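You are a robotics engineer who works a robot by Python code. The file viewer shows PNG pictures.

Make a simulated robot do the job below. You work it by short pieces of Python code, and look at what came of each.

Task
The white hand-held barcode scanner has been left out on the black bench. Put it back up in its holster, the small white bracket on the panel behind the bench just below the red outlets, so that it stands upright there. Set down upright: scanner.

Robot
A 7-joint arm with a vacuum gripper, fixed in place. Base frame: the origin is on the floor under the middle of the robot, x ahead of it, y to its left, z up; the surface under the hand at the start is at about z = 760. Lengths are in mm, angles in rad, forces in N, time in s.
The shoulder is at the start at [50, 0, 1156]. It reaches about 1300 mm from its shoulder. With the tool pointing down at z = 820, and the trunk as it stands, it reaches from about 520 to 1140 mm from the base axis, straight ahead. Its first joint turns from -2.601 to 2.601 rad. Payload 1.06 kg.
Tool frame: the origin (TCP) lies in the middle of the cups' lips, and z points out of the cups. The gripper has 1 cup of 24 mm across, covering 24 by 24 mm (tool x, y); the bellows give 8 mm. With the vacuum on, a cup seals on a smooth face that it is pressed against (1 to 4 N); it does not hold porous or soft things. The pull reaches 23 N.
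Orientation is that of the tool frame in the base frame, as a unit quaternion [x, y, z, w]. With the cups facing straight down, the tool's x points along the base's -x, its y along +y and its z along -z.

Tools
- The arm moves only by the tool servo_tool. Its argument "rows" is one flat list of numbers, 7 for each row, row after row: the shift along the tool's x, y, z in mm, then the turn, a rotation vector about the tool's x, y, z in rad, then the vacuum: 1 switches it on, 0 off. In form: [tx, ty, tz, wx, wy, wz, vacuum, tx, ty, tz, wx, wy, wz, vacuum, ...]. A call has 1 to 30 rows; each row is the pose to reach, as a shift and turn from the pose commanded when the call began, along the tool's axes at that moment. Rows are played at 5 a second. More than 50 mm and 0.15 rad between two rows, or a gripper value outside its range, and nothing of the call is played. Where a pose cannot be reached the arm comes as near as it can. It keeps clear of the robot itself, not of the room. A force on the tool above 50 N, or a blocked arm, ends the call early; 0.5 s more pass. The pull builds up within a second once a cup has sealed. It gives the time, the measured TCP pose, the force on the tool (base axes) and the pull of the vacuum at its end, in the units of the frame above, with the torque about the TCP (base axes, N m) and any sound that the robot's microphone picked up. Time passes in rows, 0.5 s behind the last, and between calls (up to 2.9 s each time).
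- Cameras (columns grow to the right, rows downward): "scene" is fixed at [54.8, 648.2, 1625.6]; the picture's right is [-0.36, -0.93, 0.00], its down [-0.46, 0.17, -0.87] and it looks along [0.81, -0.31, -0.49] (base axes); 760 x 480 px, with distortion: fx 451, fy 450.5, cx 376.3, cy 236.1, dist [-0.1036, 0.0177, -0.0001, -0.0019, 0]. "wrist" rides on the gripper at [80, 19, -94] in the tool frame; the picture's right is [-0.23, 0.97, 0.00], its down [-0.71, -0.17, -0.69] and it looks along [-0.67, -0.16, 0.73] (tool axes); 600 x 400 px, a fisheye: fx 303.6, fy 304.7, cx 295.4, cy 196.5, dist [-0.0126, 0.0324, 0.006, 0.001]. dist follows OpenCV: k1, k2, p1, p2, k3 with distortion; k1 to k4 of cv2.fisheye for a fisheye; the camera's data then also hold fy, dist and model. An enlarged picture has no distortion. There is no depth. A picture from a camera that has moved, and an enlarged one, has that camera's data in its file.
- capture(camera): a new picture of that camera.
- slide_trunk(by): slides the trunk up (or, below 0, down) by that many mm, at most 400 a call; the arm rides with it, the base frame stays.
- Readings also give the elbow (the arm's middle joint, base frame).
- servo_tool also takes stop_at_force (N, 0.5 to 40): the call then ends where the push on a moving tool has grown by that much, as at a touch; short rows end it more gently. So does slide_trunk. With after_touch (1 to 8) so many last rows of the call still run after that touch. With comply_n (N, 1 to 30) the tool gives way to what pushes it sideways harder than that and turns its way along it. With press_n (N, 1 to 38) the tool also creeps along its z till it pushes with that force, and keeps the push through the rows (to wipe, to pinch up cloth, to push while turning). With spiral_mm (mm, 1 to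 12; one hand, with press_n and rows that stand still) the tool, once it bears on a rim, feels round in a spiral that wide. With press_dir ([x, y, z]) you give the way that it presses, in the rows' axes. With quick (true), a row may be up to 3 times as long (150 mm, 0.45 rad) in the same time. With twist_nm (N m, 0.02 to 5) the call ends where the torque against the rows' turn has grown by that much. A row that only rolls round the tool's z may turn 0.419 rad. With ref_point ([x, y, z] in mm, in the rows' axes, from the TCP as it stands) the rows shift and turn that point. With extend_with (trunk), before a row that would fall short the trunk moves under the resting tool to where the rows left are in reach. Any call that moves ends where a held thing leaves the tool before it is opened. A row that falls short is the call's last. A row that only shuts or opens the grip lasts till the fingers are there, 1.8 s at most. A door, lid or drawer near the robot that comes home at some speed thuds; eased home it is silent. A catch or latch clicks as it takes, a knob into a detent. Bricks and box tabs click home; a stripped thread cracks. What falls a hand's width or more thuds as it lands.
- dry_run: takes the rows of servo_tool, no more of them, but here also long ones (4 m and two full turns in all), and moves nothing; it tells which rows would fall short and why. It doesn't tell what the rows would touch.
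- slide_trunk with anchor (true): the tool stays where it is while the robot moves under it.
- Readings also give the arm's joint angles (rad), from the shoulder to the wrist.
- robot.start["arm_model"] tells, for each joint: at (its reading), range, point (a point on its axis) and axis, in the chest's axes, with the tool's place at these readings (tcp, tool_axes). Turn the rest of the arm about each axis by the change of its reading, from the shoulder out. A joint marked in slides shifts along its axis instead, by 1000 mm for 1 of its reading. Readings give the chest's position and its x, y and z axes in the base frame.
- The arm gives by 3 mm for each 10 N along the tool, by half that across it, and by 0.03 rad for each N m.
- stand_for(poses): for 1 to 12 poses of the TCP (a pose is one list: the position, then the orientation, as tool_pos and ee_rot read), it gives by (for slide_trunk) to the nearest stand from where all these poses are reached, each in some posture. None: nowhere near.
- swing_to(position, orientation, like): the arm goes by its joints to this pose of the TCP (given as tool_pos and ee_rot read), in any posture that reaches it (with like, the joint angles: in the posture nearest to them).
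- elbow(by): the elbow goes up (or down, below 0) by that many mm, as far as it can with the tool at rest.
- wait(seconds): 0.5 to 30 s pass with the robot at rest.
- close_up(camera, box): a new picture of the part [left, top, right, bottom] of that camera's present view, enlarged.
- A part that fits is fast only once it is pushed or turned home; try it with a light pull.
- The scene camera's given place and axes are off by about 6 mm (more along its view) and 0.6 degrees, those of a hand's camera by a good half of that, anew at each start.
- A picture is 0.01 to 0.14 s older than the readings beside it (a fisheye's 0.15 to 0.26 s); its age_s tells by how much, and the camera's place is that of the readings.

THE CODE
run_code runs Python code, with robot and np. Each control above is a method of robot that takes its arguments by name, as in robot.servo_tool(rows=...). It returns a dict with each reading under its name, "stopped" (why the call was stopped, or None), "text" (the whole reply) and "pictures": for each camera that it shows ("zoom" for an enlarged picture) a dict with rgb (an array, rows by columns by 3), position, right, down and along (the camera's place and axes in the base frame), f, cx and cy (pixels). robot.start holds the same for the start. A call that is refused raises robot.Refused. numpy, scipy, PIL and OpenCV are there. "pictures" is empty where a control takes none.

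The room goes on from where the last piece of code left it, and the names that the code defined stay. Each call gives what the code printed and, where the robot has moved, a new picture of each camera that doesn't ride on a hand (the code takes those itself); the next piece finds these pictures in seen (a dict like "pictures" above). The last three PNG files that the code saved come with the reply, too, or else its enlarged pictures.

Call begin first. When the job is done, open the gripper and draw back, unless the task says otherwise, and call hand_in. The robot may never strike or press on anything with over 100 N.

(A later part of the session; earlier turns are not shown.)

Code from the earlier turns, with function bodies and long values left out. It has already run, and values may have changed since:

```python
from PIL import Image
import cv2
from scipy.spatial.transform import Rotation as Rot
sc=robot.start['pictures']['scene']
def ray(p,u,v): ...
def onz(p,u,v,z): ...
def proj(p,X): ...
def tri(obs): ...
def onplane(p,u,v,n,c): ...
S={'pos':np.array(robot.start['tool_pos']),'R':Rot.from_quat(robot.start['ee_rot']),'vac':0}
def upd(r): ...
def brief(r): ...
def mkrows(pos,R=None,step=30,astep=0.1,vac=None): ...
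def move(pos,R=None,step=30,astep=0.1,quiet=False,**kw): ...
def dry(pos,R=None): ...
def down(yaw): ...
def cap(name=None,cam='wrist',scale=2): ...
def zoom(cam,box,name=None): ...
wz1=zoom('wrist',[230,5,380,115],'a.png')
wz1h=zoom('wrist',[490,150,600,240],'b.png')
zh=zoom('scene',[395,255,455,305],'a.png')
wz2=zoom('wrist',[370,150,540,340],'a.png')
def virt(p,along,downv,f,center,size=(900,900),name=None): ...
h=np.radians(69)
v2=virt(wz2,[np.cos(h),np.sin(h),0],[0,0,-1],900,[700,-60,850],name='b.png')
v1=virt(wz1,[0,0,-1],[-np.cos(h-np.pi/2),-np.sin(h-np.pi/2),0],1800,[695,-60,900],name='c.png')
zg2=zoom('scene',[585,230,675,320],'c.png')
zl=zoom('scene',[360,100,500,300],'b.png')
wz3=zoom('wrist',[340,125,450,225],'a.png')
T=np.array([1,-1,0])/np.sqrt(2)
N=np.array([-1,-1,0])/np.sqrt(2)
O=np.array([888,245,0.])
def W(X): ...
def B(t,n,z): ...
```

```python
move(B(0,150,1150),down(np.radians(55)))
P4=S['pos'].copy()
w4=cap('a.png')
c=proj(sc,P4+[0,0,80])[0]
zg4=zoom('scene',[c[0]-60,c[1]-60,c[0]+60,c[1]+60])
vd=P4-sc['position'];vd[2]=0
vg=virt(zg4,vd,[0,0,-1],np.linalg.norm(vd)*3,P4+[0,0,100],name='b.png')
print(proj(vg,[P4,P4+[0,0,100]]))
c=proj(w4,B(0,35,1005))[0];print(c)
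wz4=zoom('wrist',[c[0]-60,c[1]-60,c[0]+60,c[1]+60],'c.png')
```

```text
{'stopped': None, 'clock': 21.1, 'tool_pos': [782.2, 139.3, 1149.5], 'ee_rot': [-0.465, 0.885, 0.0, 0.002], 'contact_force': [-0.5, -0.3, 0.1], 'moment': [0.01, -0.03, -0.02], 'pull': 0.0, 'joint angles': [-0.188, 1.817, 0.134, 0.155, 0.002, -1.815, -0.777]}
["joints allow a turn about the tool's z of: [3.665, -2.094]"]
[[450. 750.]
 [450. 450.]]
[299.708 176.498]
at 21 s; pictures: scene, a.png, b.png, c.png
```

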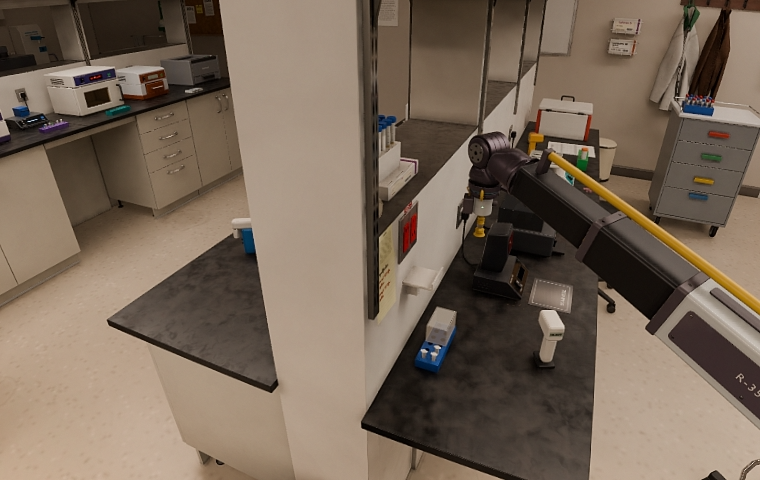

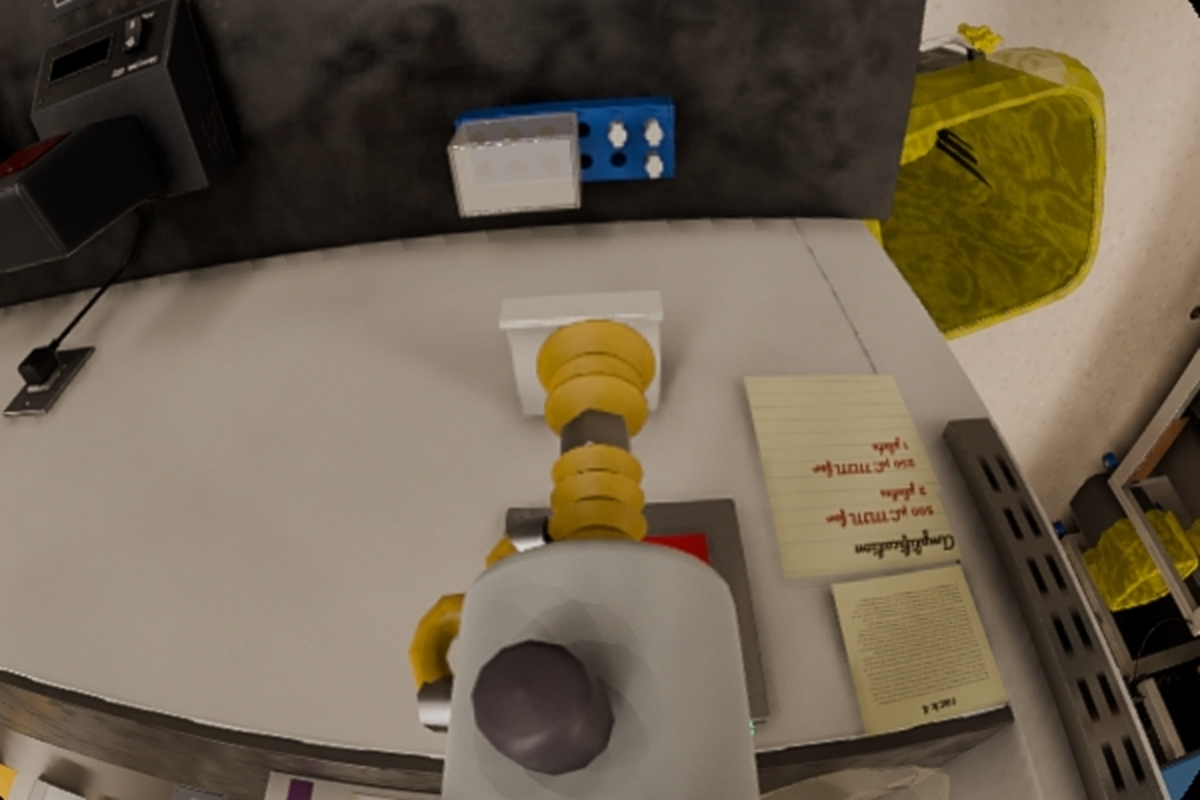

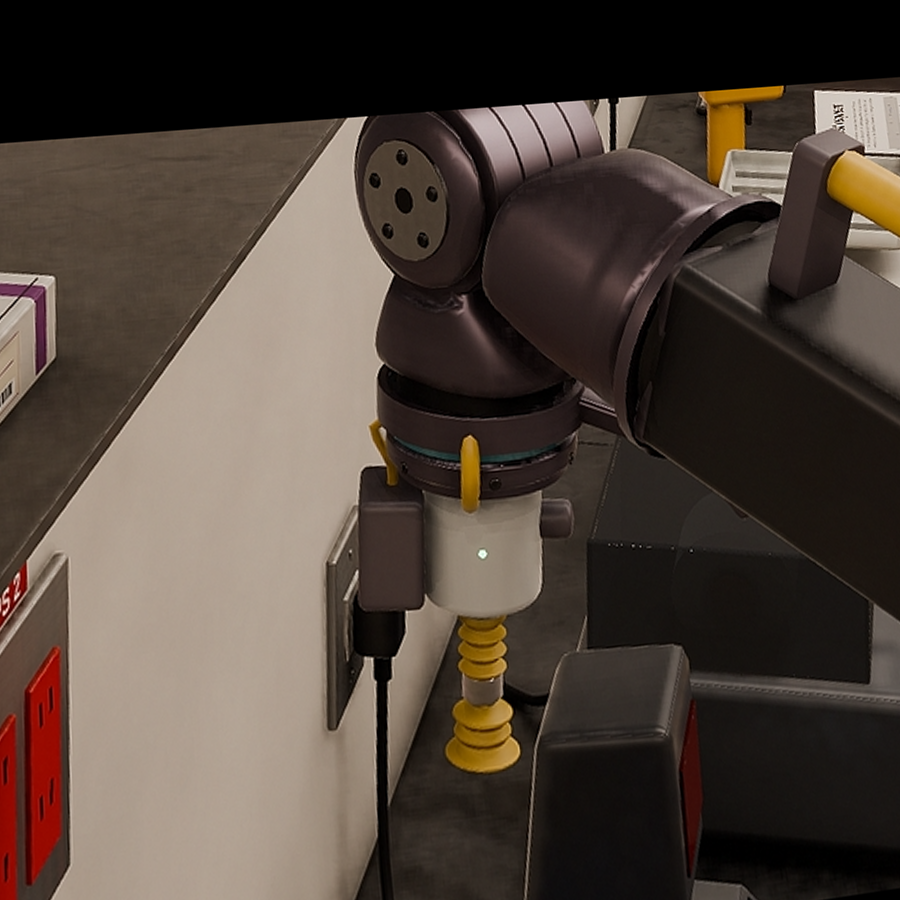

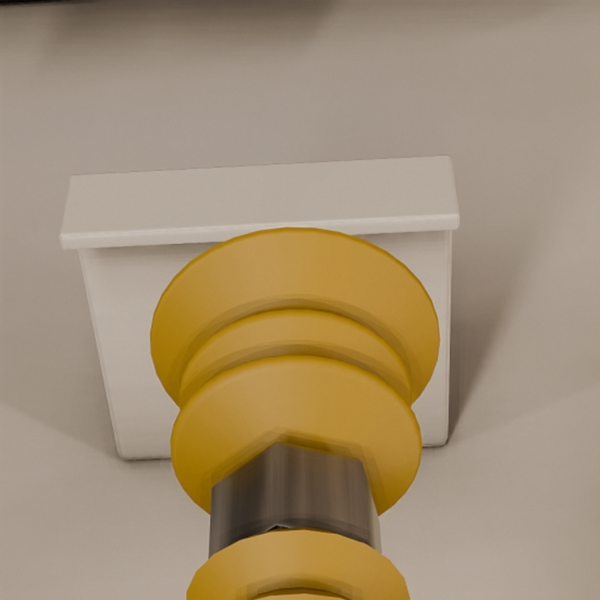

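```python
def zoomat(w,X,half,name=None,cam='wrist'):
    c=proj(w,X)[0]; H,Wd=w['rgb'].shape[:2]
    l=min(max(c[0]-half,0),Wd-2*half); t=min(max(c[1]-half,0),H-2*half)
    return zoom(cam,[l,t,l+2*half,t+2*half],name)
move(B(25,110,1160),down(np.radians(120)))
P5=S['pos'].copy(); w5=cap(); wz5=zoomat(w5,B(0,35,1005),60,'a.png')
zc5=zoomat(sc,P5,20,cam='scene')
move(B(-30,110,1160),down(np.radians(-15)))
P6=S['pos'].copy(); w6=cap(); wz6=zoomat(w6,B(0,35,1005),60,'b.png')
zc6=zoomat(sc,P6,20,cam='scene')
print(zc5['rgb'].shape)
Image.fromarray(np.hstack([zc5['rgb'],zc6['rgb']])).save('c.png')
```

```text
{'stopped': None, 'clock': 23.9, 'tool_pos': [827.0, 149.4, 1160.2], 'ee_rot': [0.866, -0.5, -0.003, 0.002], 'contact_force': [0.5, 0.0, 0.4], 'moment': [0.01, 0.04, -0.04], 'pull': 0.1, 'joint angles': [-0.19, 1.815, 0.159, 0.178, 0.002, -1.82, -1.904]}
["joints allow a turn about the tool's z of: [4.887, -1.047]"]
{'stopped': None, 'clock': 29.2, 'tool_pos': [789.3, 188.9, 1160.3], 'ee_rot': [0.132, 0.991, -0.001, 0.0], 'contact_force': [-0.4, -0.5, -1.0], 'moment': [0.01, 0.01, 0.03], 'pull': 0.1, 'joint angles': [-0.251, 1.822, 0.145, 0.164, -0.003, -1.824, 0.517]}
["joints allow a turn about the tool's z of: [2.443, -3.491]"]
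(479, 760, 3)
at 29 s; pictures: scene, a.png, b.png, c.png
```

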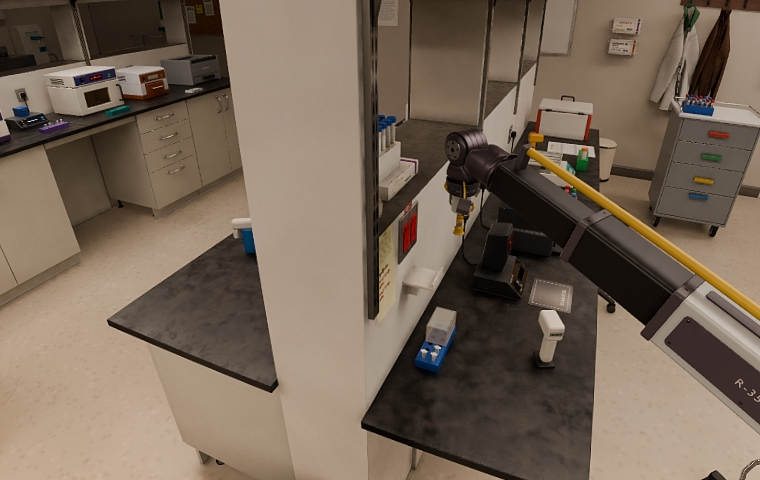

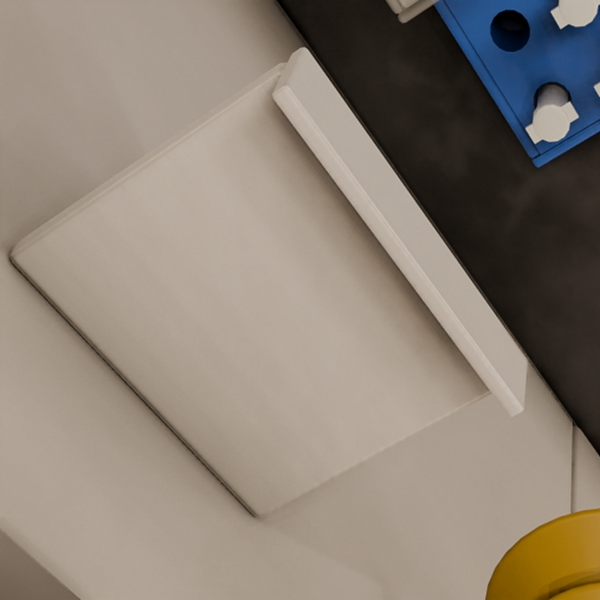

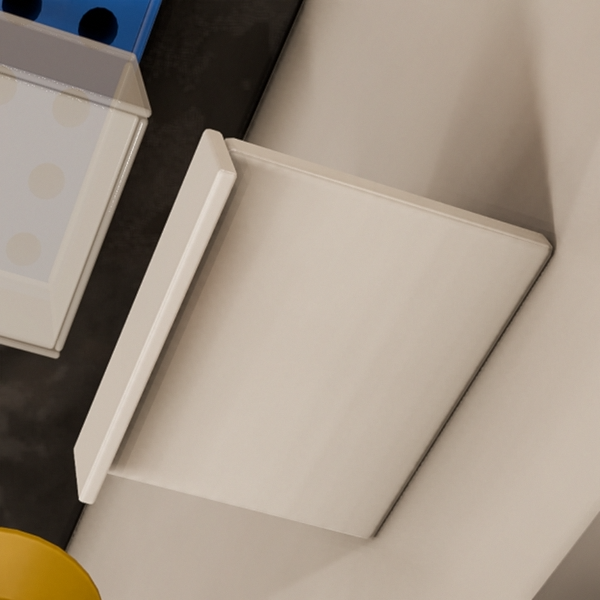

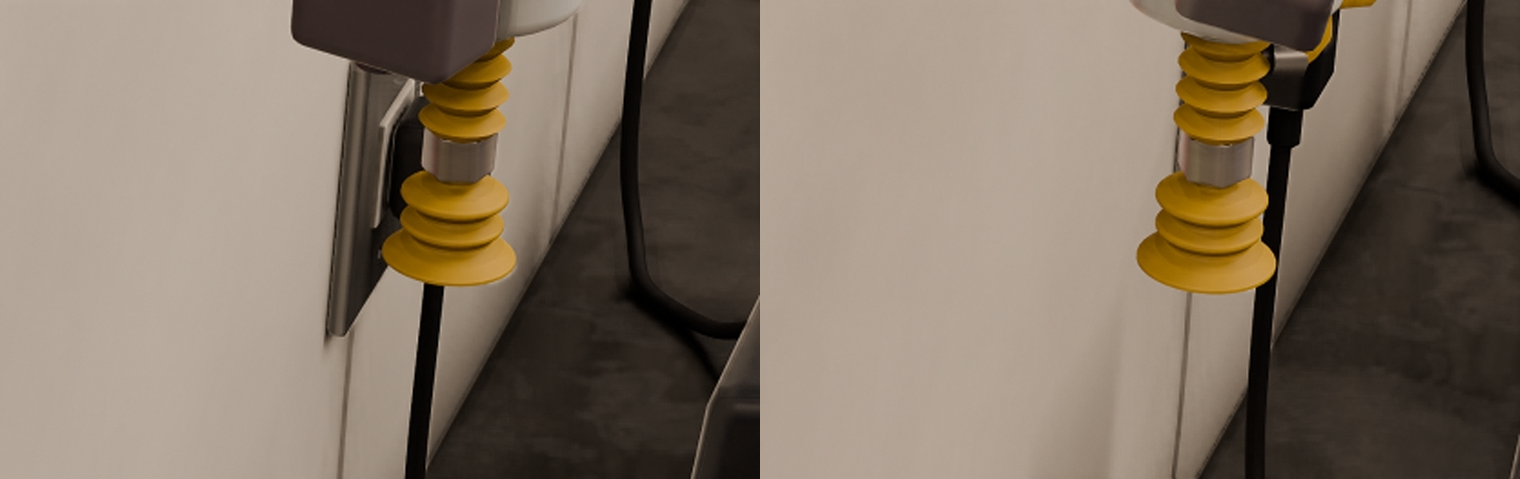

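```python
from scipy.optimize import least_squares
def corr(p,x):
    M=np.stack([p['right'],p['down'],p['along']],1)
    u,s,vt=np.linalg.svd(M);M=u@vt
    M2=M@Rot.from_rotvec(x[3:]).as_matrix()
    q=dict(p);q['position']=np.array(p['position'])+M@x[:3];q['right'],q['down'],q['along']=M2.T
    return q
obs={'A':[(wz1h,452,241),(wz3,354,194),(wz4,459,218),(wz5,523,410),(wz6,220,170),(zh,452,280)],
'B':[(wz1h,170,384),(wz3,80,361),(wz4,60,238),(wz5,287,86),(wz6,80,499),(zh,549,120)],
'C':[(wz1h,390,199),(wz3,330,144),(wz4,451,156),(wz5,528,359),(wz6,206,128),(zh,450,348)],
'D':[(wz1h,131,344),(wz3,68,313),(wz4,71,176),(wz5,304,47),(wz6,74,449),(zh,546,188)],
'E':[(wz1h,494,303),(wz3,476,335),(wz4,447,445),(wz5,257,516),(wz6,552,246),(zh,163,257)],
'F':[(wz1h,245,422),(wz3,228,473),(wz4,120,460),(wz5,11,258),(wz6,374,538),(zh,268,101)]}
known=[(zc5,449.5,256,P5),(zc6,446.5,260,P6),(zg2,278,431,np.array([679.5,-240.8,889.5])),(zl,592,296,np.array([718.6,89.1,1198.9]))]
uv=proj(zg4,onplane(vg,483,752,vg['along'],vg['along']@P4))[0]; known.append((zg4,*uv,P4))
issc=lambda p: np.allclose(p['position'],sc['position'],atol=.5)
def cerr(p,u,v,X,x):
    q=corr(p,x[6:12] if issc(p) else x[:6]); o,d=ray(q,u,v); e=(X-o)-d*(d@(X-o)); return e
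keys=list(obs)
def res(x):
    r=[]
    for i,k in enumerate(keys):
        for p,u,v in obs[k]: r+=list(cerr(p,u,v,x[12+3*i:15+3*i],x)/0.7)
    for p,u,v,X in known: r+=list(cerr(p,u,v,X,x)/0.7)
    r+=list(cerr(wz4,295,334,P4,x)/0.5)
    r+=list(x[:3]/3)+list(x[3:6]/0.006)+list(x[6:9]/6)+list(x[9:12]/0.01)
    return np.array(r)
x0=np.r_[np.zeros(12),np.concatenate([tri(obs[k])[0] for k in keys])]
sol=least_squares(res,x0,x_scale=np.r_[1,1,1,.003,.003,.003,1,1,1,.003,.003,.003,np.ones(18)]);xs=sol.x
print(xs[:12],np.sqrt(np.mean(sol.fun**2)))
for i,k in enumerate(keys): print(k,W(xs[12+3*i:15+3*i]),W(x0[12+3*i:15+3*i]),[round(float(np.linalg.norm(cerr(p,u,v,xs[12+3*i:15+3*i],xs))),1) for p,u,v in obs[k]])
print([cerr(p,u,v,X,xs) for p,u,v,X in known],cerr(wz4,295,334,P4,xs))
def C(p): return corr(p,xs[6:12] if issc(p) else xs[:6])
h=np.radians(68.5)
v2=virt(C(wz2),[np.cos(h),np.sin(h),0],[0,0,-1],900,[700,-60,850],name='b.png')
v1=virt(C(wz1),[0,0,-1],[-np.cos(h-np.pi/2),-np.sin(h-np.pi/2),0],1800,[695,-60,900],name='c.png')
print({k:v for k,v in v2.items() if k!='rgb'});print({k:v for k,v in v1.items() if k!='rgb'})
```

```text
[ -1.643   5.29    0.614   0.025  -0.01    0.034  -7.909 -11.912   8.379
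  -0.009  -0.002   0.005] 1.2164192504350444
A [ -29.127   60.866 1010.335] [ -32.824   65.481 1013.236] [0.3, 2.3, 0.7, 1.1, 0.7, 0.4]
B [  49.336   62.473 1008.126] [  44.329   65.517 1013.469] [1.9, 0.9, 1.0, 1.5, 1.2, 1.2]
C [-29.671  61.427 989.523] [-32.959  65.872 992.688] [0.6, 2.1, 0.9, 1.7, 1.0, 0.2]
D [ 49.171  62.74  987.278] [ 44.52  65.62 992.98] [1.4, 1.2, 1.2, 1.4, 1.1, 0.7]
E [-27.41  -15.787 994.999] [ -33.283   -9.143 1000.117] [0.3, 2.6, 1.0, 1.8, 1.1, 1.1]
F [ 50.314 -14.705 993.843] [  42.674   -9.134 1001.501] [1.7, 1.5, 2.1, 1.9, 0.8, 0.9]
[array([1.189, 0.95 , 0.892]), array([0.253, 0.36 , 0.033]), array([ 0.037,  0.248, -0.267]), array([ 0.095,  0.146, -0.048]), array([-0.289, -0.557,  0.164])] [-0.054 -0.422 -0.263]
{'position': array([ 614.513, -282.58 ,  985.765]), 'right': array([ 0.93 , -0.367,  0.   ]), 'down': array([ 0.,  0., -1.]), 'along': array([0.367, 0.93 , 0.   ]), 'f': 900, 'cx': np.float64(457.69068531899995), 'cy': np.float64(-62.48454549687517)}
{'position': array([ 602.47 ,  -43.295, 1194.98 ]), 'right': array([-0.367, -0.93 , -0.   ]), 'down': array([-0.93 ,  0.367,  0.   ]), 'along': array([ 0.,  0., -1.]), 'f': 1800, 'cx': np.float64(562.0955480409201), 'cy': np.float64(1012.7011346778452)}
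at 29 s; pictures: b.png, c.png
```

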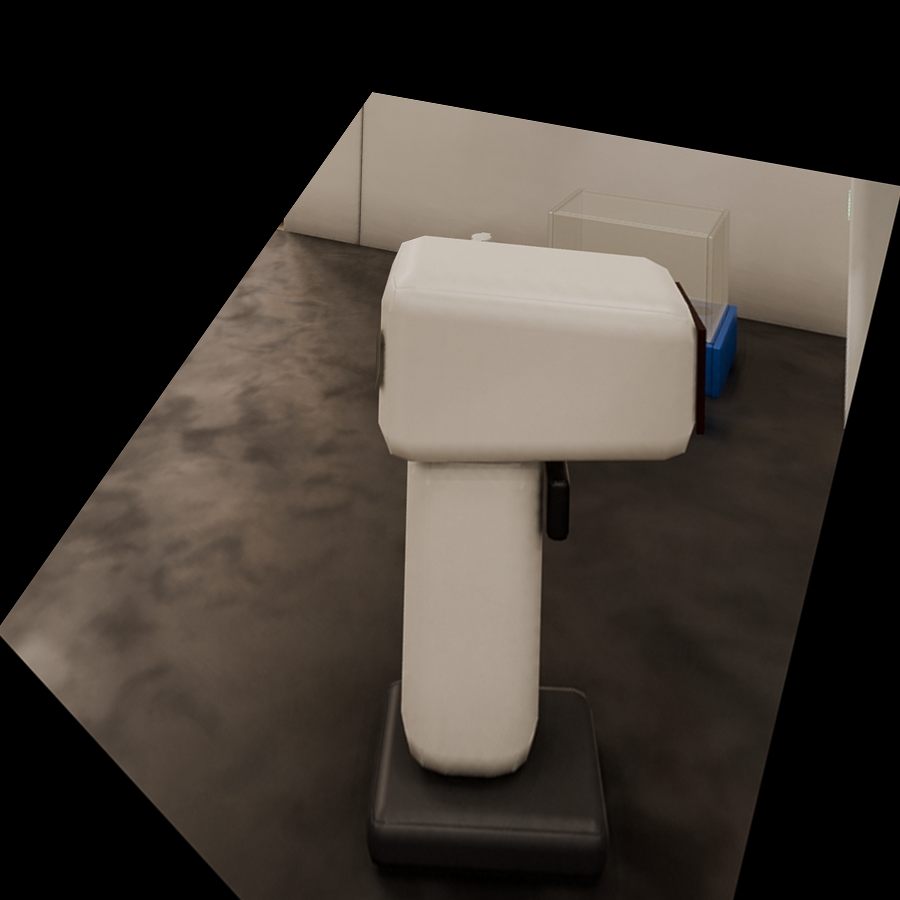

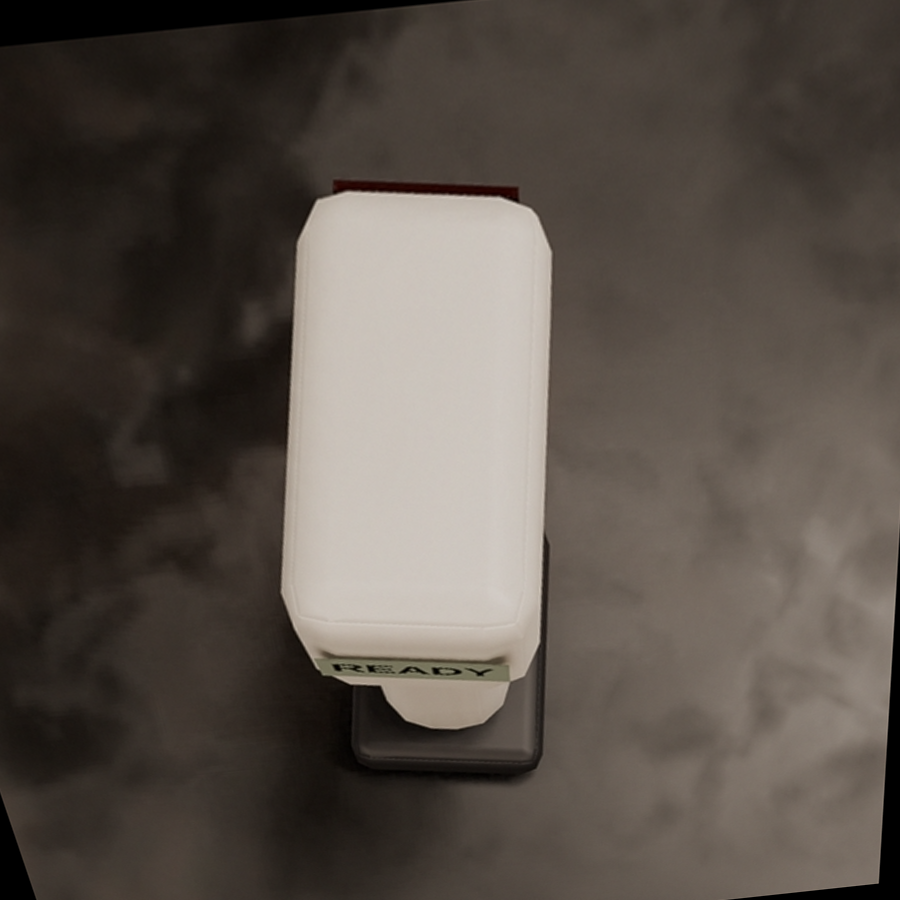

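```python
for k in keys:
    X,e=tri(obs[k][:5]); print(k,W(X),e)
    for p,u,v in obs[k]:
        o,d=ray(p,u,v); ee=(X-o)-d*(d@(X-o)); print('    ',np.round([ee@T,ee@N,ee[2]],1),np.round([ee@p['right'],ee@p['down']],1))
for p in [wz1h,wz3,wz4,wz5,wz6,w5,w6]: print({k:v for k,v in p.items() if k!='rgb'})
print(proj(wz4,P4),proj(w4,P4),proj(w5,P5),proj(w6,P6))
```

```text
A [ -33.315   61.17  1009.695] [7.2, 3.8, 1.7, 1.3, 3.2]
     [ 5.8 -2.5  3.4] [-0.9  6.9]
     [-1.4  2.6 -2.3] [-0.8 -3.7]
     [-1.4  0.9 -0.5] [ 1.3 -1. ]
     [-0.  -1.2  0.5] [-1.1  0.8]
     [-3.   0.2 -1. ] [ 0.6 -2.9]
     [ -3.8 -11.3  -1. ] [-11.9   0.3]
B [  45.116   60.225 1008.85 ] [8.2, 2.9, 2.2, 0.4, 3.4]
     [ 6.7 -1.6  4.4] [-2.1  7.8]
     [-1.6  1.4 -1.8] [ 0.2 -2.8]
     [-1.9  0.6 -0.9] [ 1.9 -1.1]
     [-0.2  0.3 -0.1] [0.4 0. ]
     [-2.9 -0.7 -1.7] [ 1.5 -3. ]
     [ -4.5 -13.4  -1.8] [-14.    0.9]
C [-33.507  61.297 988.516] [7.2, 3.7, 1.6, 1.5, 3.4]
     [ 5.9 -2.5  3.1] [-0.9  6.8]
     [-1.3  2.6 -2.2] [-0.8 -3.6]
     [-1.3  0.8 -0.4] [ 1.3 -0.9]
     [-0.1 -1.4  0.5] [-1.2  0.9]
     [-3.1  0.5 -1.1] [ 0.4 -3. ]
     [ -4.3 -11.9  -1.5] [-12.6   0.8]
D [ 45.325  60.305 988.279] [7.8, 3.1, 1.7, 0.6, 3.3]
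     [ 6.4 -1.7  4.1] [-1.9  7.5]
     [-1.9  1.6 -1.9] [ 0.2 -3.1]
     [-1.6  0.3 -0.5] [ 1.6 -0.6]
     [-0.1  0.6 -0.2] [ 0.6 -0.2]
     [-2.8 -0.8 -1.5] [ 1.5 -2.8]
     [ -4.3 -14.1  -1.2] [-14.6   0.1]
E [-33.743 -15.201 995.767] [7.7, 3.8, 2.0, 1.4, 3.5]
     [ 5.5 -2.7  4.7] [-0.6  7.7]
     [-2.   2.1 -2.5] [ 0.  -3.8]
     [-1.4  1.1 -0.9] [ 1.3 -1.5]
     [ 1.2 -0.8 -0.1] [-1.2 -0.6]
     [-3.3  0.3 -1.2] [ 0.6 -3.2]
     [ -4.3 -11.8  -0. ] [-12.5  -0.4]
F [ 43.692 -16.079 996.27 ] [8.5, 3.3, 2.6, 1.2, 3.5]
     [ 6.3 -1.9  5.3] [-1.7  8.3]
     [-1.9  1.5 -2.3] [ 0.4 -3.3]
     [-2.5  0.3 -0.8] [ 2.4 -0.9]
     [ 1.1  0.3 -0.4] [-0.3 -1.1]
     [-3.  -0.1 -1.8] [ 1.  -3.3]
     [ -4.7 -12.8  -0.6] [-13.6   0.1]
{'position': array([ 598.7,  -40.7, 1191.8]), 'right': array([ 0.234,  0.972, -0.   ]), 'down': array([ 0.708, -0.17 ,  0.686]), 'along': array([ 0.666, -0.16 , -0.728]), 'f': 789.1, 'cx': -588.2, 'cy': 305.8, 'age_s': 0.235}
{'position': array([ 634.2,   87.8, 1293.8]), 'right': array([-0.027,  1.   , -0.003]), 'down': array([0.728, 0.021, 0.686]), 'along': array([ 0.685,  0.016, -0.728]), 'f': 1421.1, 'cx': -211.0, 'cy': 413.4, 'age_s': 0.226}
{'position': array([ 719.2,   85.2, 1243.5]), 'right': array([-0.666,  0.746,  0.002]), 'down': array([0.543, 0.483, 0.687]), 'along': array([ 0.511,  0.458, -0.727]), 'f': 1461.3, 'cx': 281.2, 'cy': 403.9, 'age_s': 0.211}
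{'position': array([ 848.8,   71.2, 1253.9]), 'right': array([-0.959, -0.283,  0.005]), 'down': array([-0.203,  0.698,  0.687]), 'along': array([-0.198,  0.658, -0.727]), 'f': 1316.6, 'cx': 602.8, 'cy': 666.9, 'age_s': 0.213}
{'position': array([ 716.2,  228.6, 1254.4]), 'right': array([ 0.482,  0.876, -0.003]), 'down': array([ 0.639, -0.35 ,  0.685]), 'along': array([ 0.599, -0.333, -0.729]), 'f': 1293.8, 'cx': -34.6, 'cy': 682.5, 'age_s': 0.218}
{'position': array([ 848.8,   71.2, 1253.9]), 'right': array([-0.959, -0.283,  0.005]), 'down': array([-0.203,  0.698,  0.687]), 'along': array([-0.198,  0.658, -0.727]), 'f': 303.6, 'cx': 295.4, 'cy': 196.5, 'fy': 304.7, 'dist': array([-0.013,  0.032,  0.006,  0.001]), 'model': 'fisheye', 'age_s': 0.213}
{'position': array([ 716.2,  228.6, 1254.4]), 'right': array([ 0.482,  0.876, -0.003]), 'down': array([ 0.639, -0.35 ,  0.685]), 'along': array([ 0.599, -0.333, -0.729]), 'f': 303.6, 'cx': 295.4, 'cy': 196.5, 'fy': 304.7, 'dist': array([-0.013,  0.032,  0.006,  0.001]), 'model': 'fisheye', 'age_s': 0.218}
[[260.628 354.894]] [[291.128 186.286]] [[291.303 183.256]] [[297.313 187.149]]
at 29 s; pictures: none, as the robot has not moved
```

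```python
for k in keys:
    X,e=tri(obs[k][1:5]); print(k,W(X),e)
yawp=np.radians(-8)
move([710,-59,1100],down(yawp),quiet=True)
move([710,-59,935],down(yawp),stop_at_force=5)
w7=cap('a.png')
wz7=zoom('wrist',[210,50,390,230],'b.png')
zs7=zoom('scene',[505,280,595,375],'c.png')
```

```text
A [ -31.609   62.598 1014.33 ] [1.8, 0.6, 1.7, 0.6]
B [  46.099   61.58  1013.208] [0.8, 0.6, 0.2, 0.2]
C [-31.781  62.687 993.362] [1.8, 0.7, 1.8, 0.9]
D [ 46.209  61.651 992.846] [0.8, 0.9, 0.4, 0.3]
E [ -32.083  -11.713 1002.137] [1.1, 0.7, 1.1, 0.7]
F [  44.307  -12.985 1002.03 ] [0.7, 1.5, 0.6, 0.6]
{'stopped': None, 'clock': 38.5, 'tool_pos': [708.5, -59.6, 934.8], 'ee_rot': [0.069, 0.998, -0.001, -0.003], 'contact_force': [-0.1, 0.1, 0.3], 'moment': [0.01, 0.05, 0.02], 'pull': 0.1, 'joint angles': [0.089, 1.529, 0.084, 0.099, -0.003, -1.534, 0.049]}
["joints allow a turn about the tool's z of: [2.967, -2.967]"]
at 38 s; pictures: scene, a.png, b.png, c.png
```

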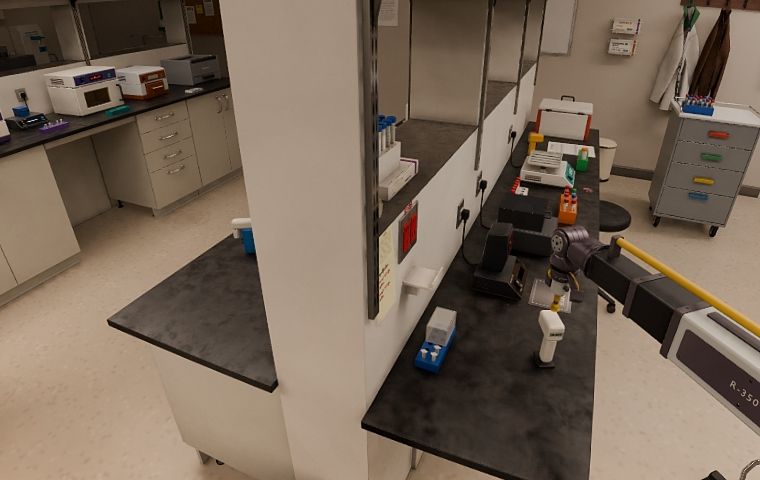

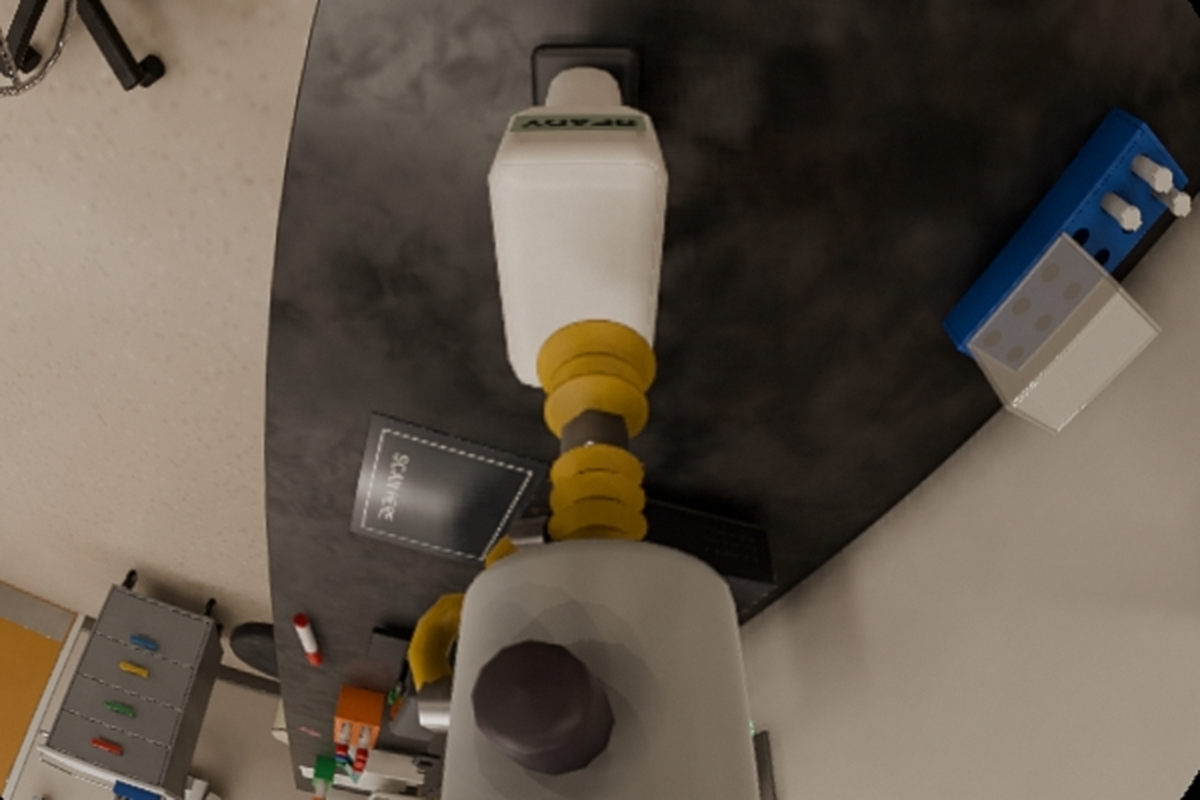

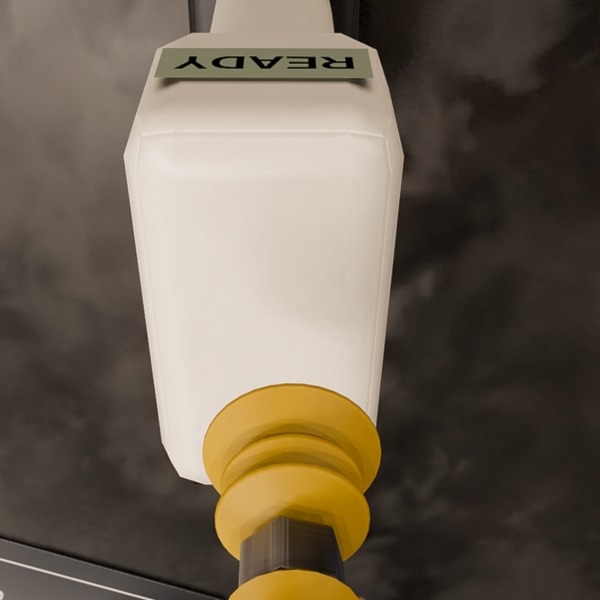

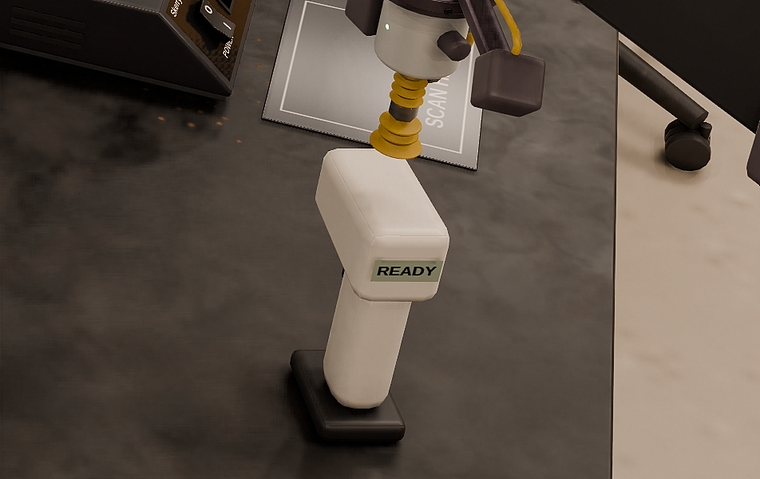

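```python
P7=S['pos'].copy()
h=np.radians(-21.5); a=np.array([np.cos(h),np.sin(h),0]); b=np.array([-np.sin(h),np.cos(h),0])
v7=virt(wz7,[0,0,-1],-a,900,P7+[0,0,-33],name='a.png')
print({k:v for k,v in v7.items() if k!='rgb'})
print(proj(v7,[P7,P7+[0,0,-33]]), proj(wz7,P7))
vd=P7-sc['position'];vd[2]=0
vs7=virt(zs7,vd,[0,0,-1],np.linalg.norm(vd)*3.5,P7+[0,0,-80],name='b.png')
print(proj(vs7,[P7]))
for n,o in dict(rl=[(wz7,153,77),(wz1,253,213),],rr=[(wz7,373,78),(wz1,376,232)]).items(): print(tri(o))
```

```text
{'position': array([ 633.6,  -30.4, 1030.5]), 'right': array([-0.367, -0.93 , -0.   ]), 'down': array([-0.93 ,  0.367,  0.   ]), 'along': array([ 0.,  0., -1.]), 'f': 900, 'cx': np.float64(451.97726501101215), 'cy': np.float64(1012.1686130223992)}
[[449.318 256.149]
 [450.    450.   ]] [[288.001 445.701]]
[[450. 170.]]
(array([655.937, -55.085, 934.317]), [2.2, 2.2])
(array([653.08 , -31.912, 974.863]), [0.7, 0.7])
at 38 s; pictures: a.png, b.png
```

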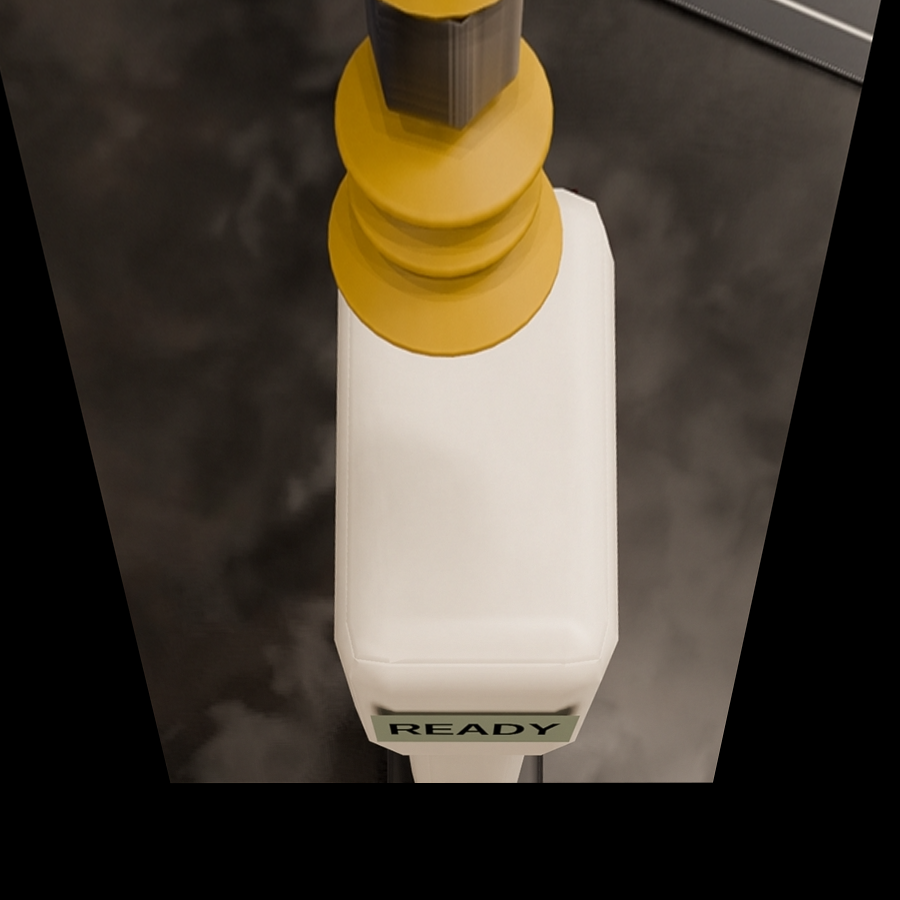

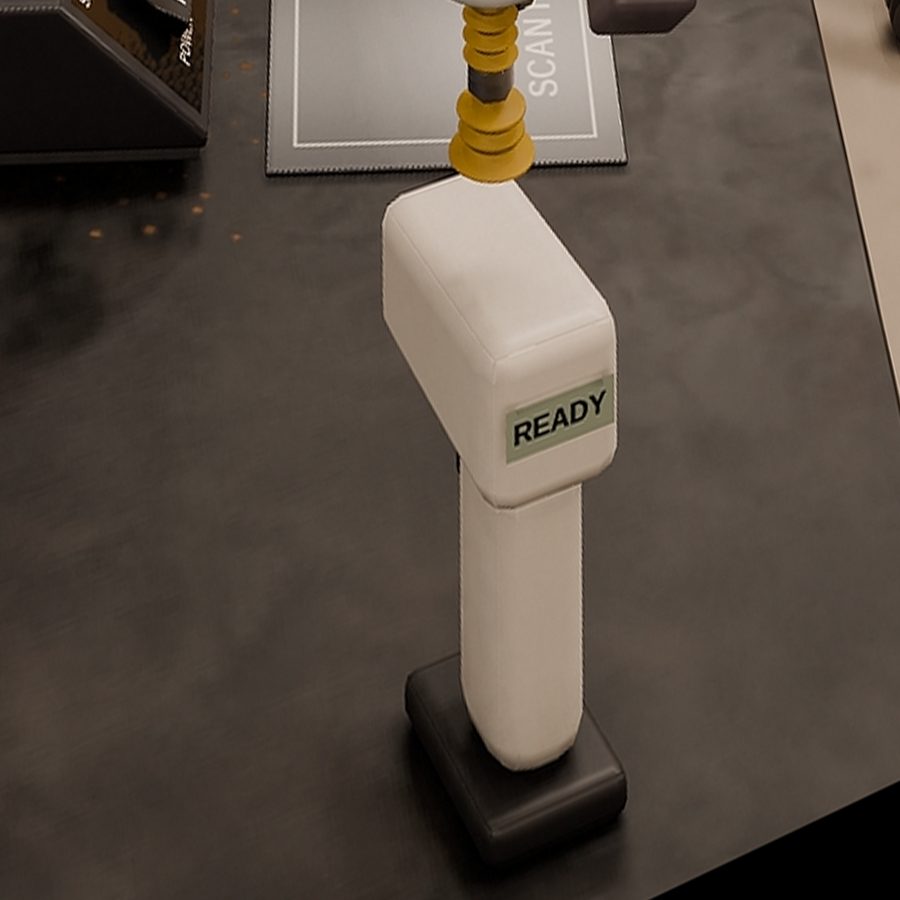

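```python
Rp=Rot.from_rotvec(b*np.radians(2.7))*down(yawp)
Pg=P7-4.0*b+0.5*a
move([Pg[0],Pg[1],915],Rp)
r0=robot.wait(seconds=1.0);upd(r0);brief(r0)
wz8=zoom('wrist',[210,50,390,260])
v8=virt(wz8,[0,0,-1],-a,800,S['pos']+[0,0,-13],name='a.png')
print({k:v for k,v in v8.items() if k!='rgb'})
zs8=zoom('scene',[505,280,595,375],'c.png')
```

```text
{'stopped': None, 'clock': 39.1, 'tool_pos': [708.5, -64.9, 916.8], 'ee_rot': [0.07, 0.997, 0.006, -0.02], 'contact_force': [-0.2, -0.3, 0.0], 'moment': [0.03, 0.0, 0.0], 'pull': 0.0, 'joint angles': [0.099, 1.501, 0.087, 0.103, 0.012, -1.541, 0.038]}
["joints allow a turn about the tool's z of: [2.967, -2.967]"]
{'stopped': None, 'clock': 40.1, 'tool_pos': [708.6, -65.0, 916.5], 'ee_rot': [0.07, 0.997, 0.006, -0.02], 'contact_force': [0.0, -0.1, 0.1], 'moment': [-0.03, 0.0, 0.01], 'pull': 0.1, 'joint angles': [0.099, 1.501, 0.087, 0.103, 0.01, -1.539, 0.038]}
['mean force: [-0.07, 0.14, -0.13]']
{'position': array([ 635. ,  -35.1, 1012.4]), 'right': array([-0.367, -0.93 , -0.   ]), 'down': array([-0.93 ,  0.367,  0.   ]), 'along': array([ 0.,  0., -1.]), 'f': 800, 'cx': np.float64(443.79250691824245), 'cy': np.float64(1033.5601078606687)}
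at 40 s; pictures: scene, a.png, c.png
```

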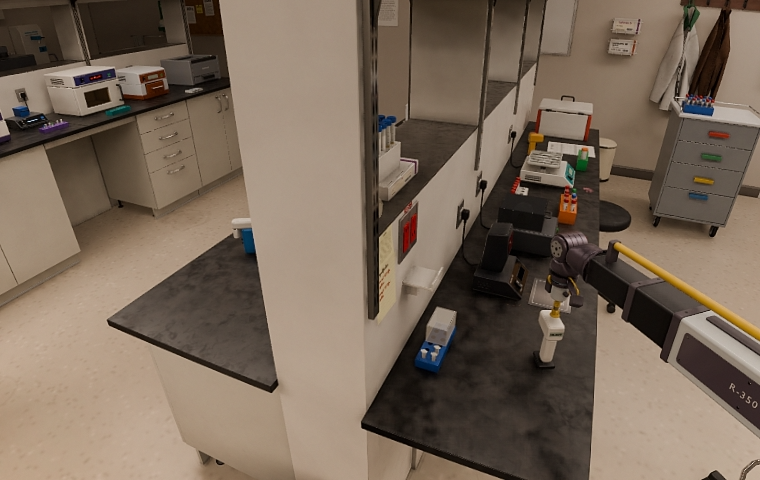

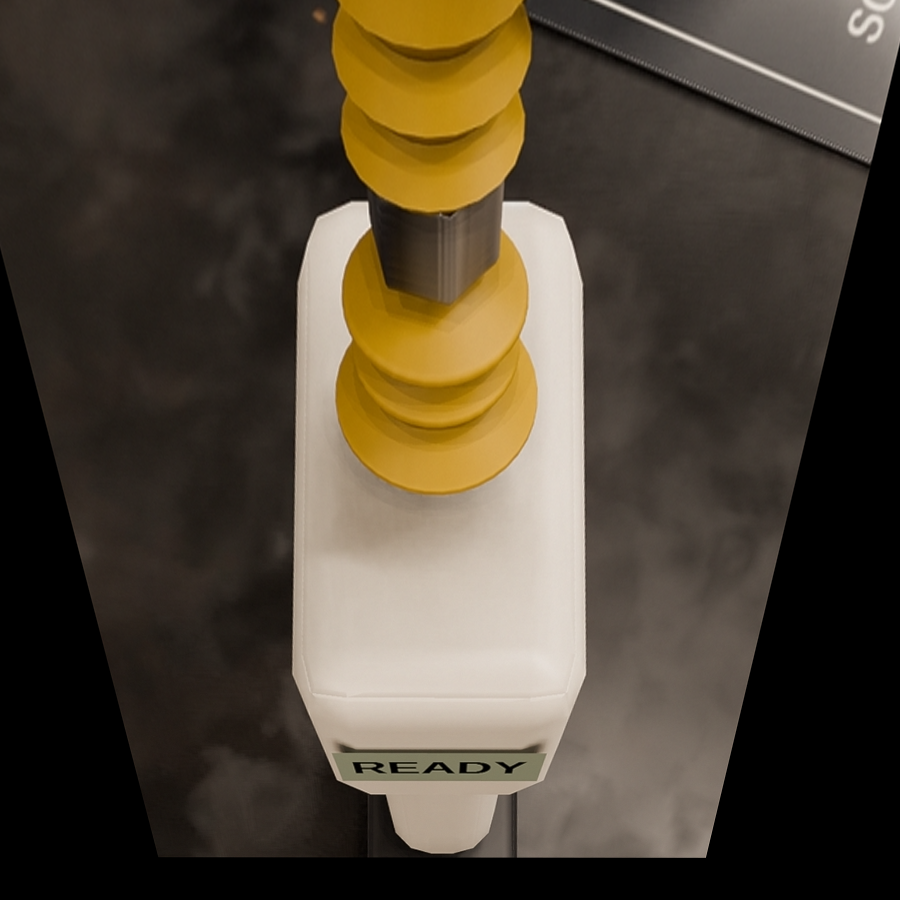

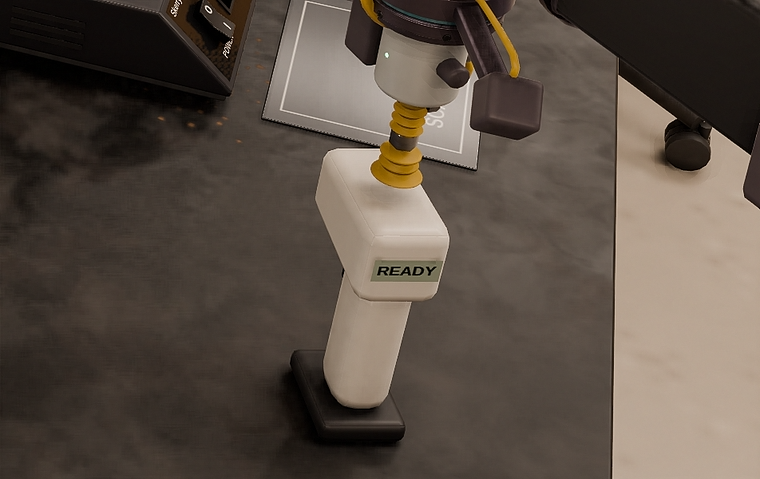

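```python
r=move(S['pos']+[0,0,-26],step=1.5,stop_at_force=2.5)
S['vac']=1
r=robot.servo_tool(rows=[0,0,0,0,0,0,1]*6);upd(r);brief(r)
Pgrip=S['pos'].copy();Rgrip=S['R']
w9=cap('a.png')
zs9=zoom('scene',[505,280,595,375],'c.png')
```

```text
{'stopped': "stopped in row 14: the force on the tool changed by as much as was asked; the commanded pose now lies on the row's line, as far along as the tool got", 'clock': 43.4, 'tool_pos': [709.5, -64.5, 899.1], 'ee_rot': [0.07, 0.997, 0.006, -0.02], 'contact_force': [0.5, -0.6, 1.5], 'moment': [0.0, 0.05, -0.03], 'pull': 0.0, 'joint angles': [0.099, 1.477, 0.089, 0.105, 0.012, -1.517, 0.037]}
["joints allow a turn about the tool's z of: [2.967, -2.967]", "stopped in row 14: the force on the tool changed by as much as was asked; the commanded pose now lies on the row's line, as far along as the tool got"]
{'stopped': None, 'clock': 45.0, 'tool_pos': [709.4, -64.5, 898.7], 'ee_rot': [0.07, 0.997, 0.006, -0.02], 'contact_force': [1.3, 0.4, 1.9], 'moment': [0.0, 0.05, -0.02], 'pull': 22.4, 'joint angles': [0.099, 1.475, 0.089, 0.105, 0.012, -1.515, 0.037]}
['mean force: [0.27, 0.14, 1.9]', "joints allow a turn about the tool's z of: [2.967, -2.967]"]
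at 45 s; pictures: scene, a.png, c.png
```

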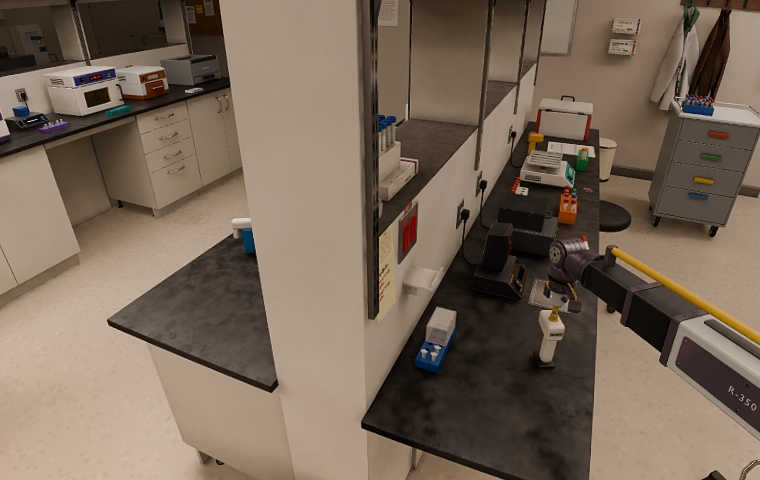

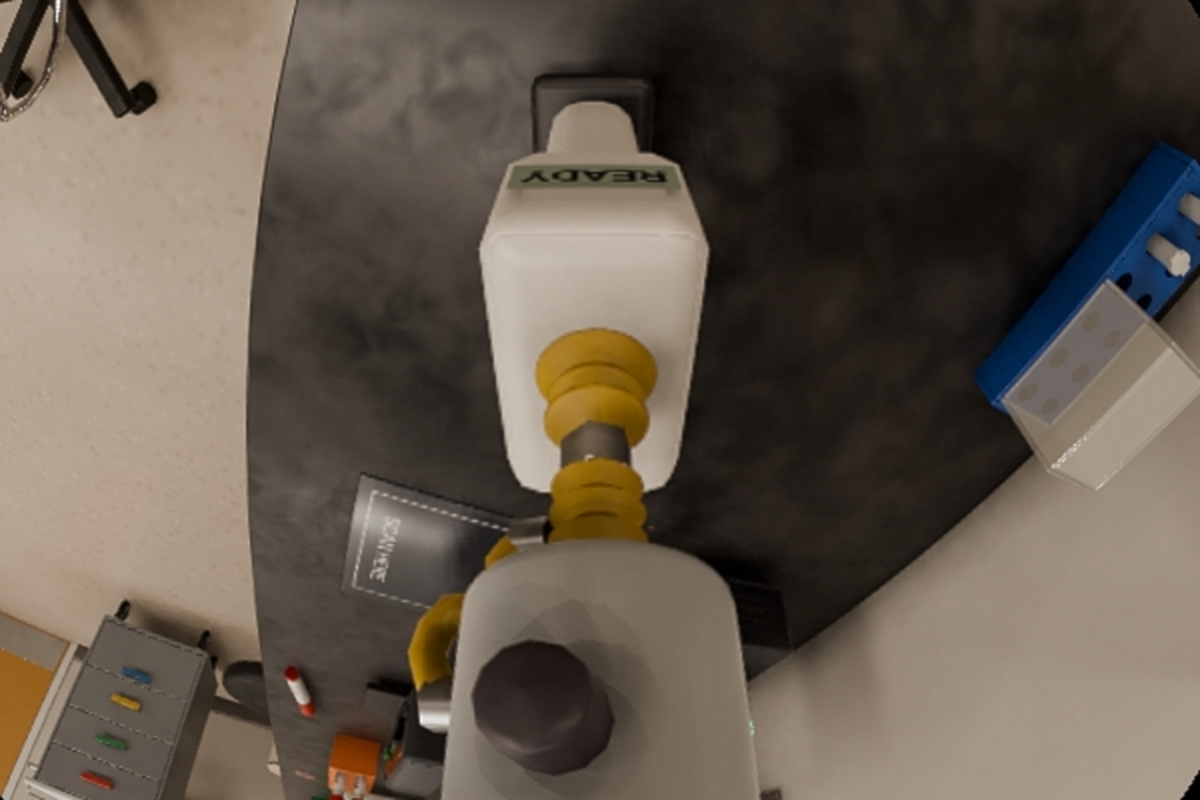

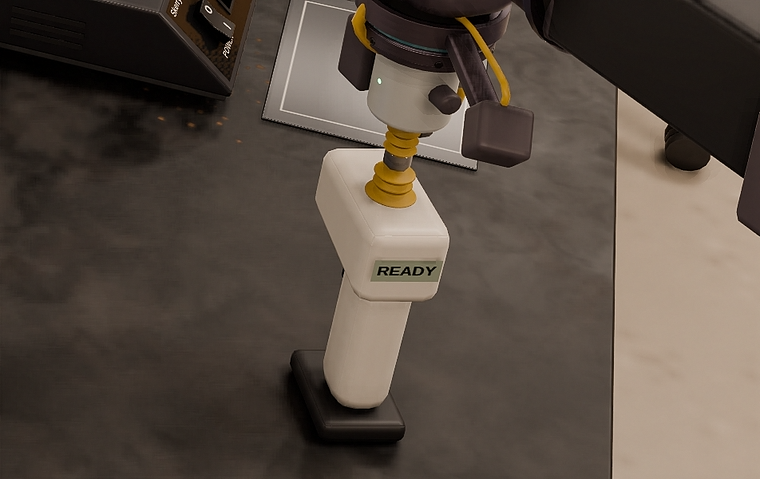

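```python
wz9=zoom('wrist',[220,20,380,260])
r=move(S['pos']+[0,0,40],step=4)
r=robot.wait(seconds=1.5);upd(r);brief(r)
wz10=zoom('wrist',[220,20,380,260])
Image.fromarray(np.hstack([wz9['rgb'],wz10['rgb']])).save('a.png')
zs10=zoom('scene',[505,280,595,375],'c.png')
```

```text
{'stopped': None, 'clock': 47.3, 'tool_pos': [709.2, -63.9, 939.9], 'ee_rot': [0.07, 0.997, 0.006, -0.02], 'contact_force': [-0.5, 0.8, -2.3], 'moment': [0.02, 0.03, -0.01], 'pull': 22.7, 'joint angles': [0.101, 1.534, 0.087, 0.103, 0.012, -1.574, 0.037]}
["joints allow a turn about the tool's z of: [2.967, -2.967]"]
{'stopped': None, 'clock': 48.8, 'tool_pos': [709.3, -63.9, 939.7], 'ee_rot': [0.07, 0.997, 0.006, -0.02], 'contact_force': [0.2, 0.1, -1.4], 'moment': [-0.01, 0.0, 0.01], 'pull': 23.2, 'joint angles': [0.101, 1.534, 0.087, 0.103, 0.012, -1.574, 0.037]}
['mean force: [-0.02, 0.04, -2.09]']
at 49 s; pictures: scene, a.png, c.png
```

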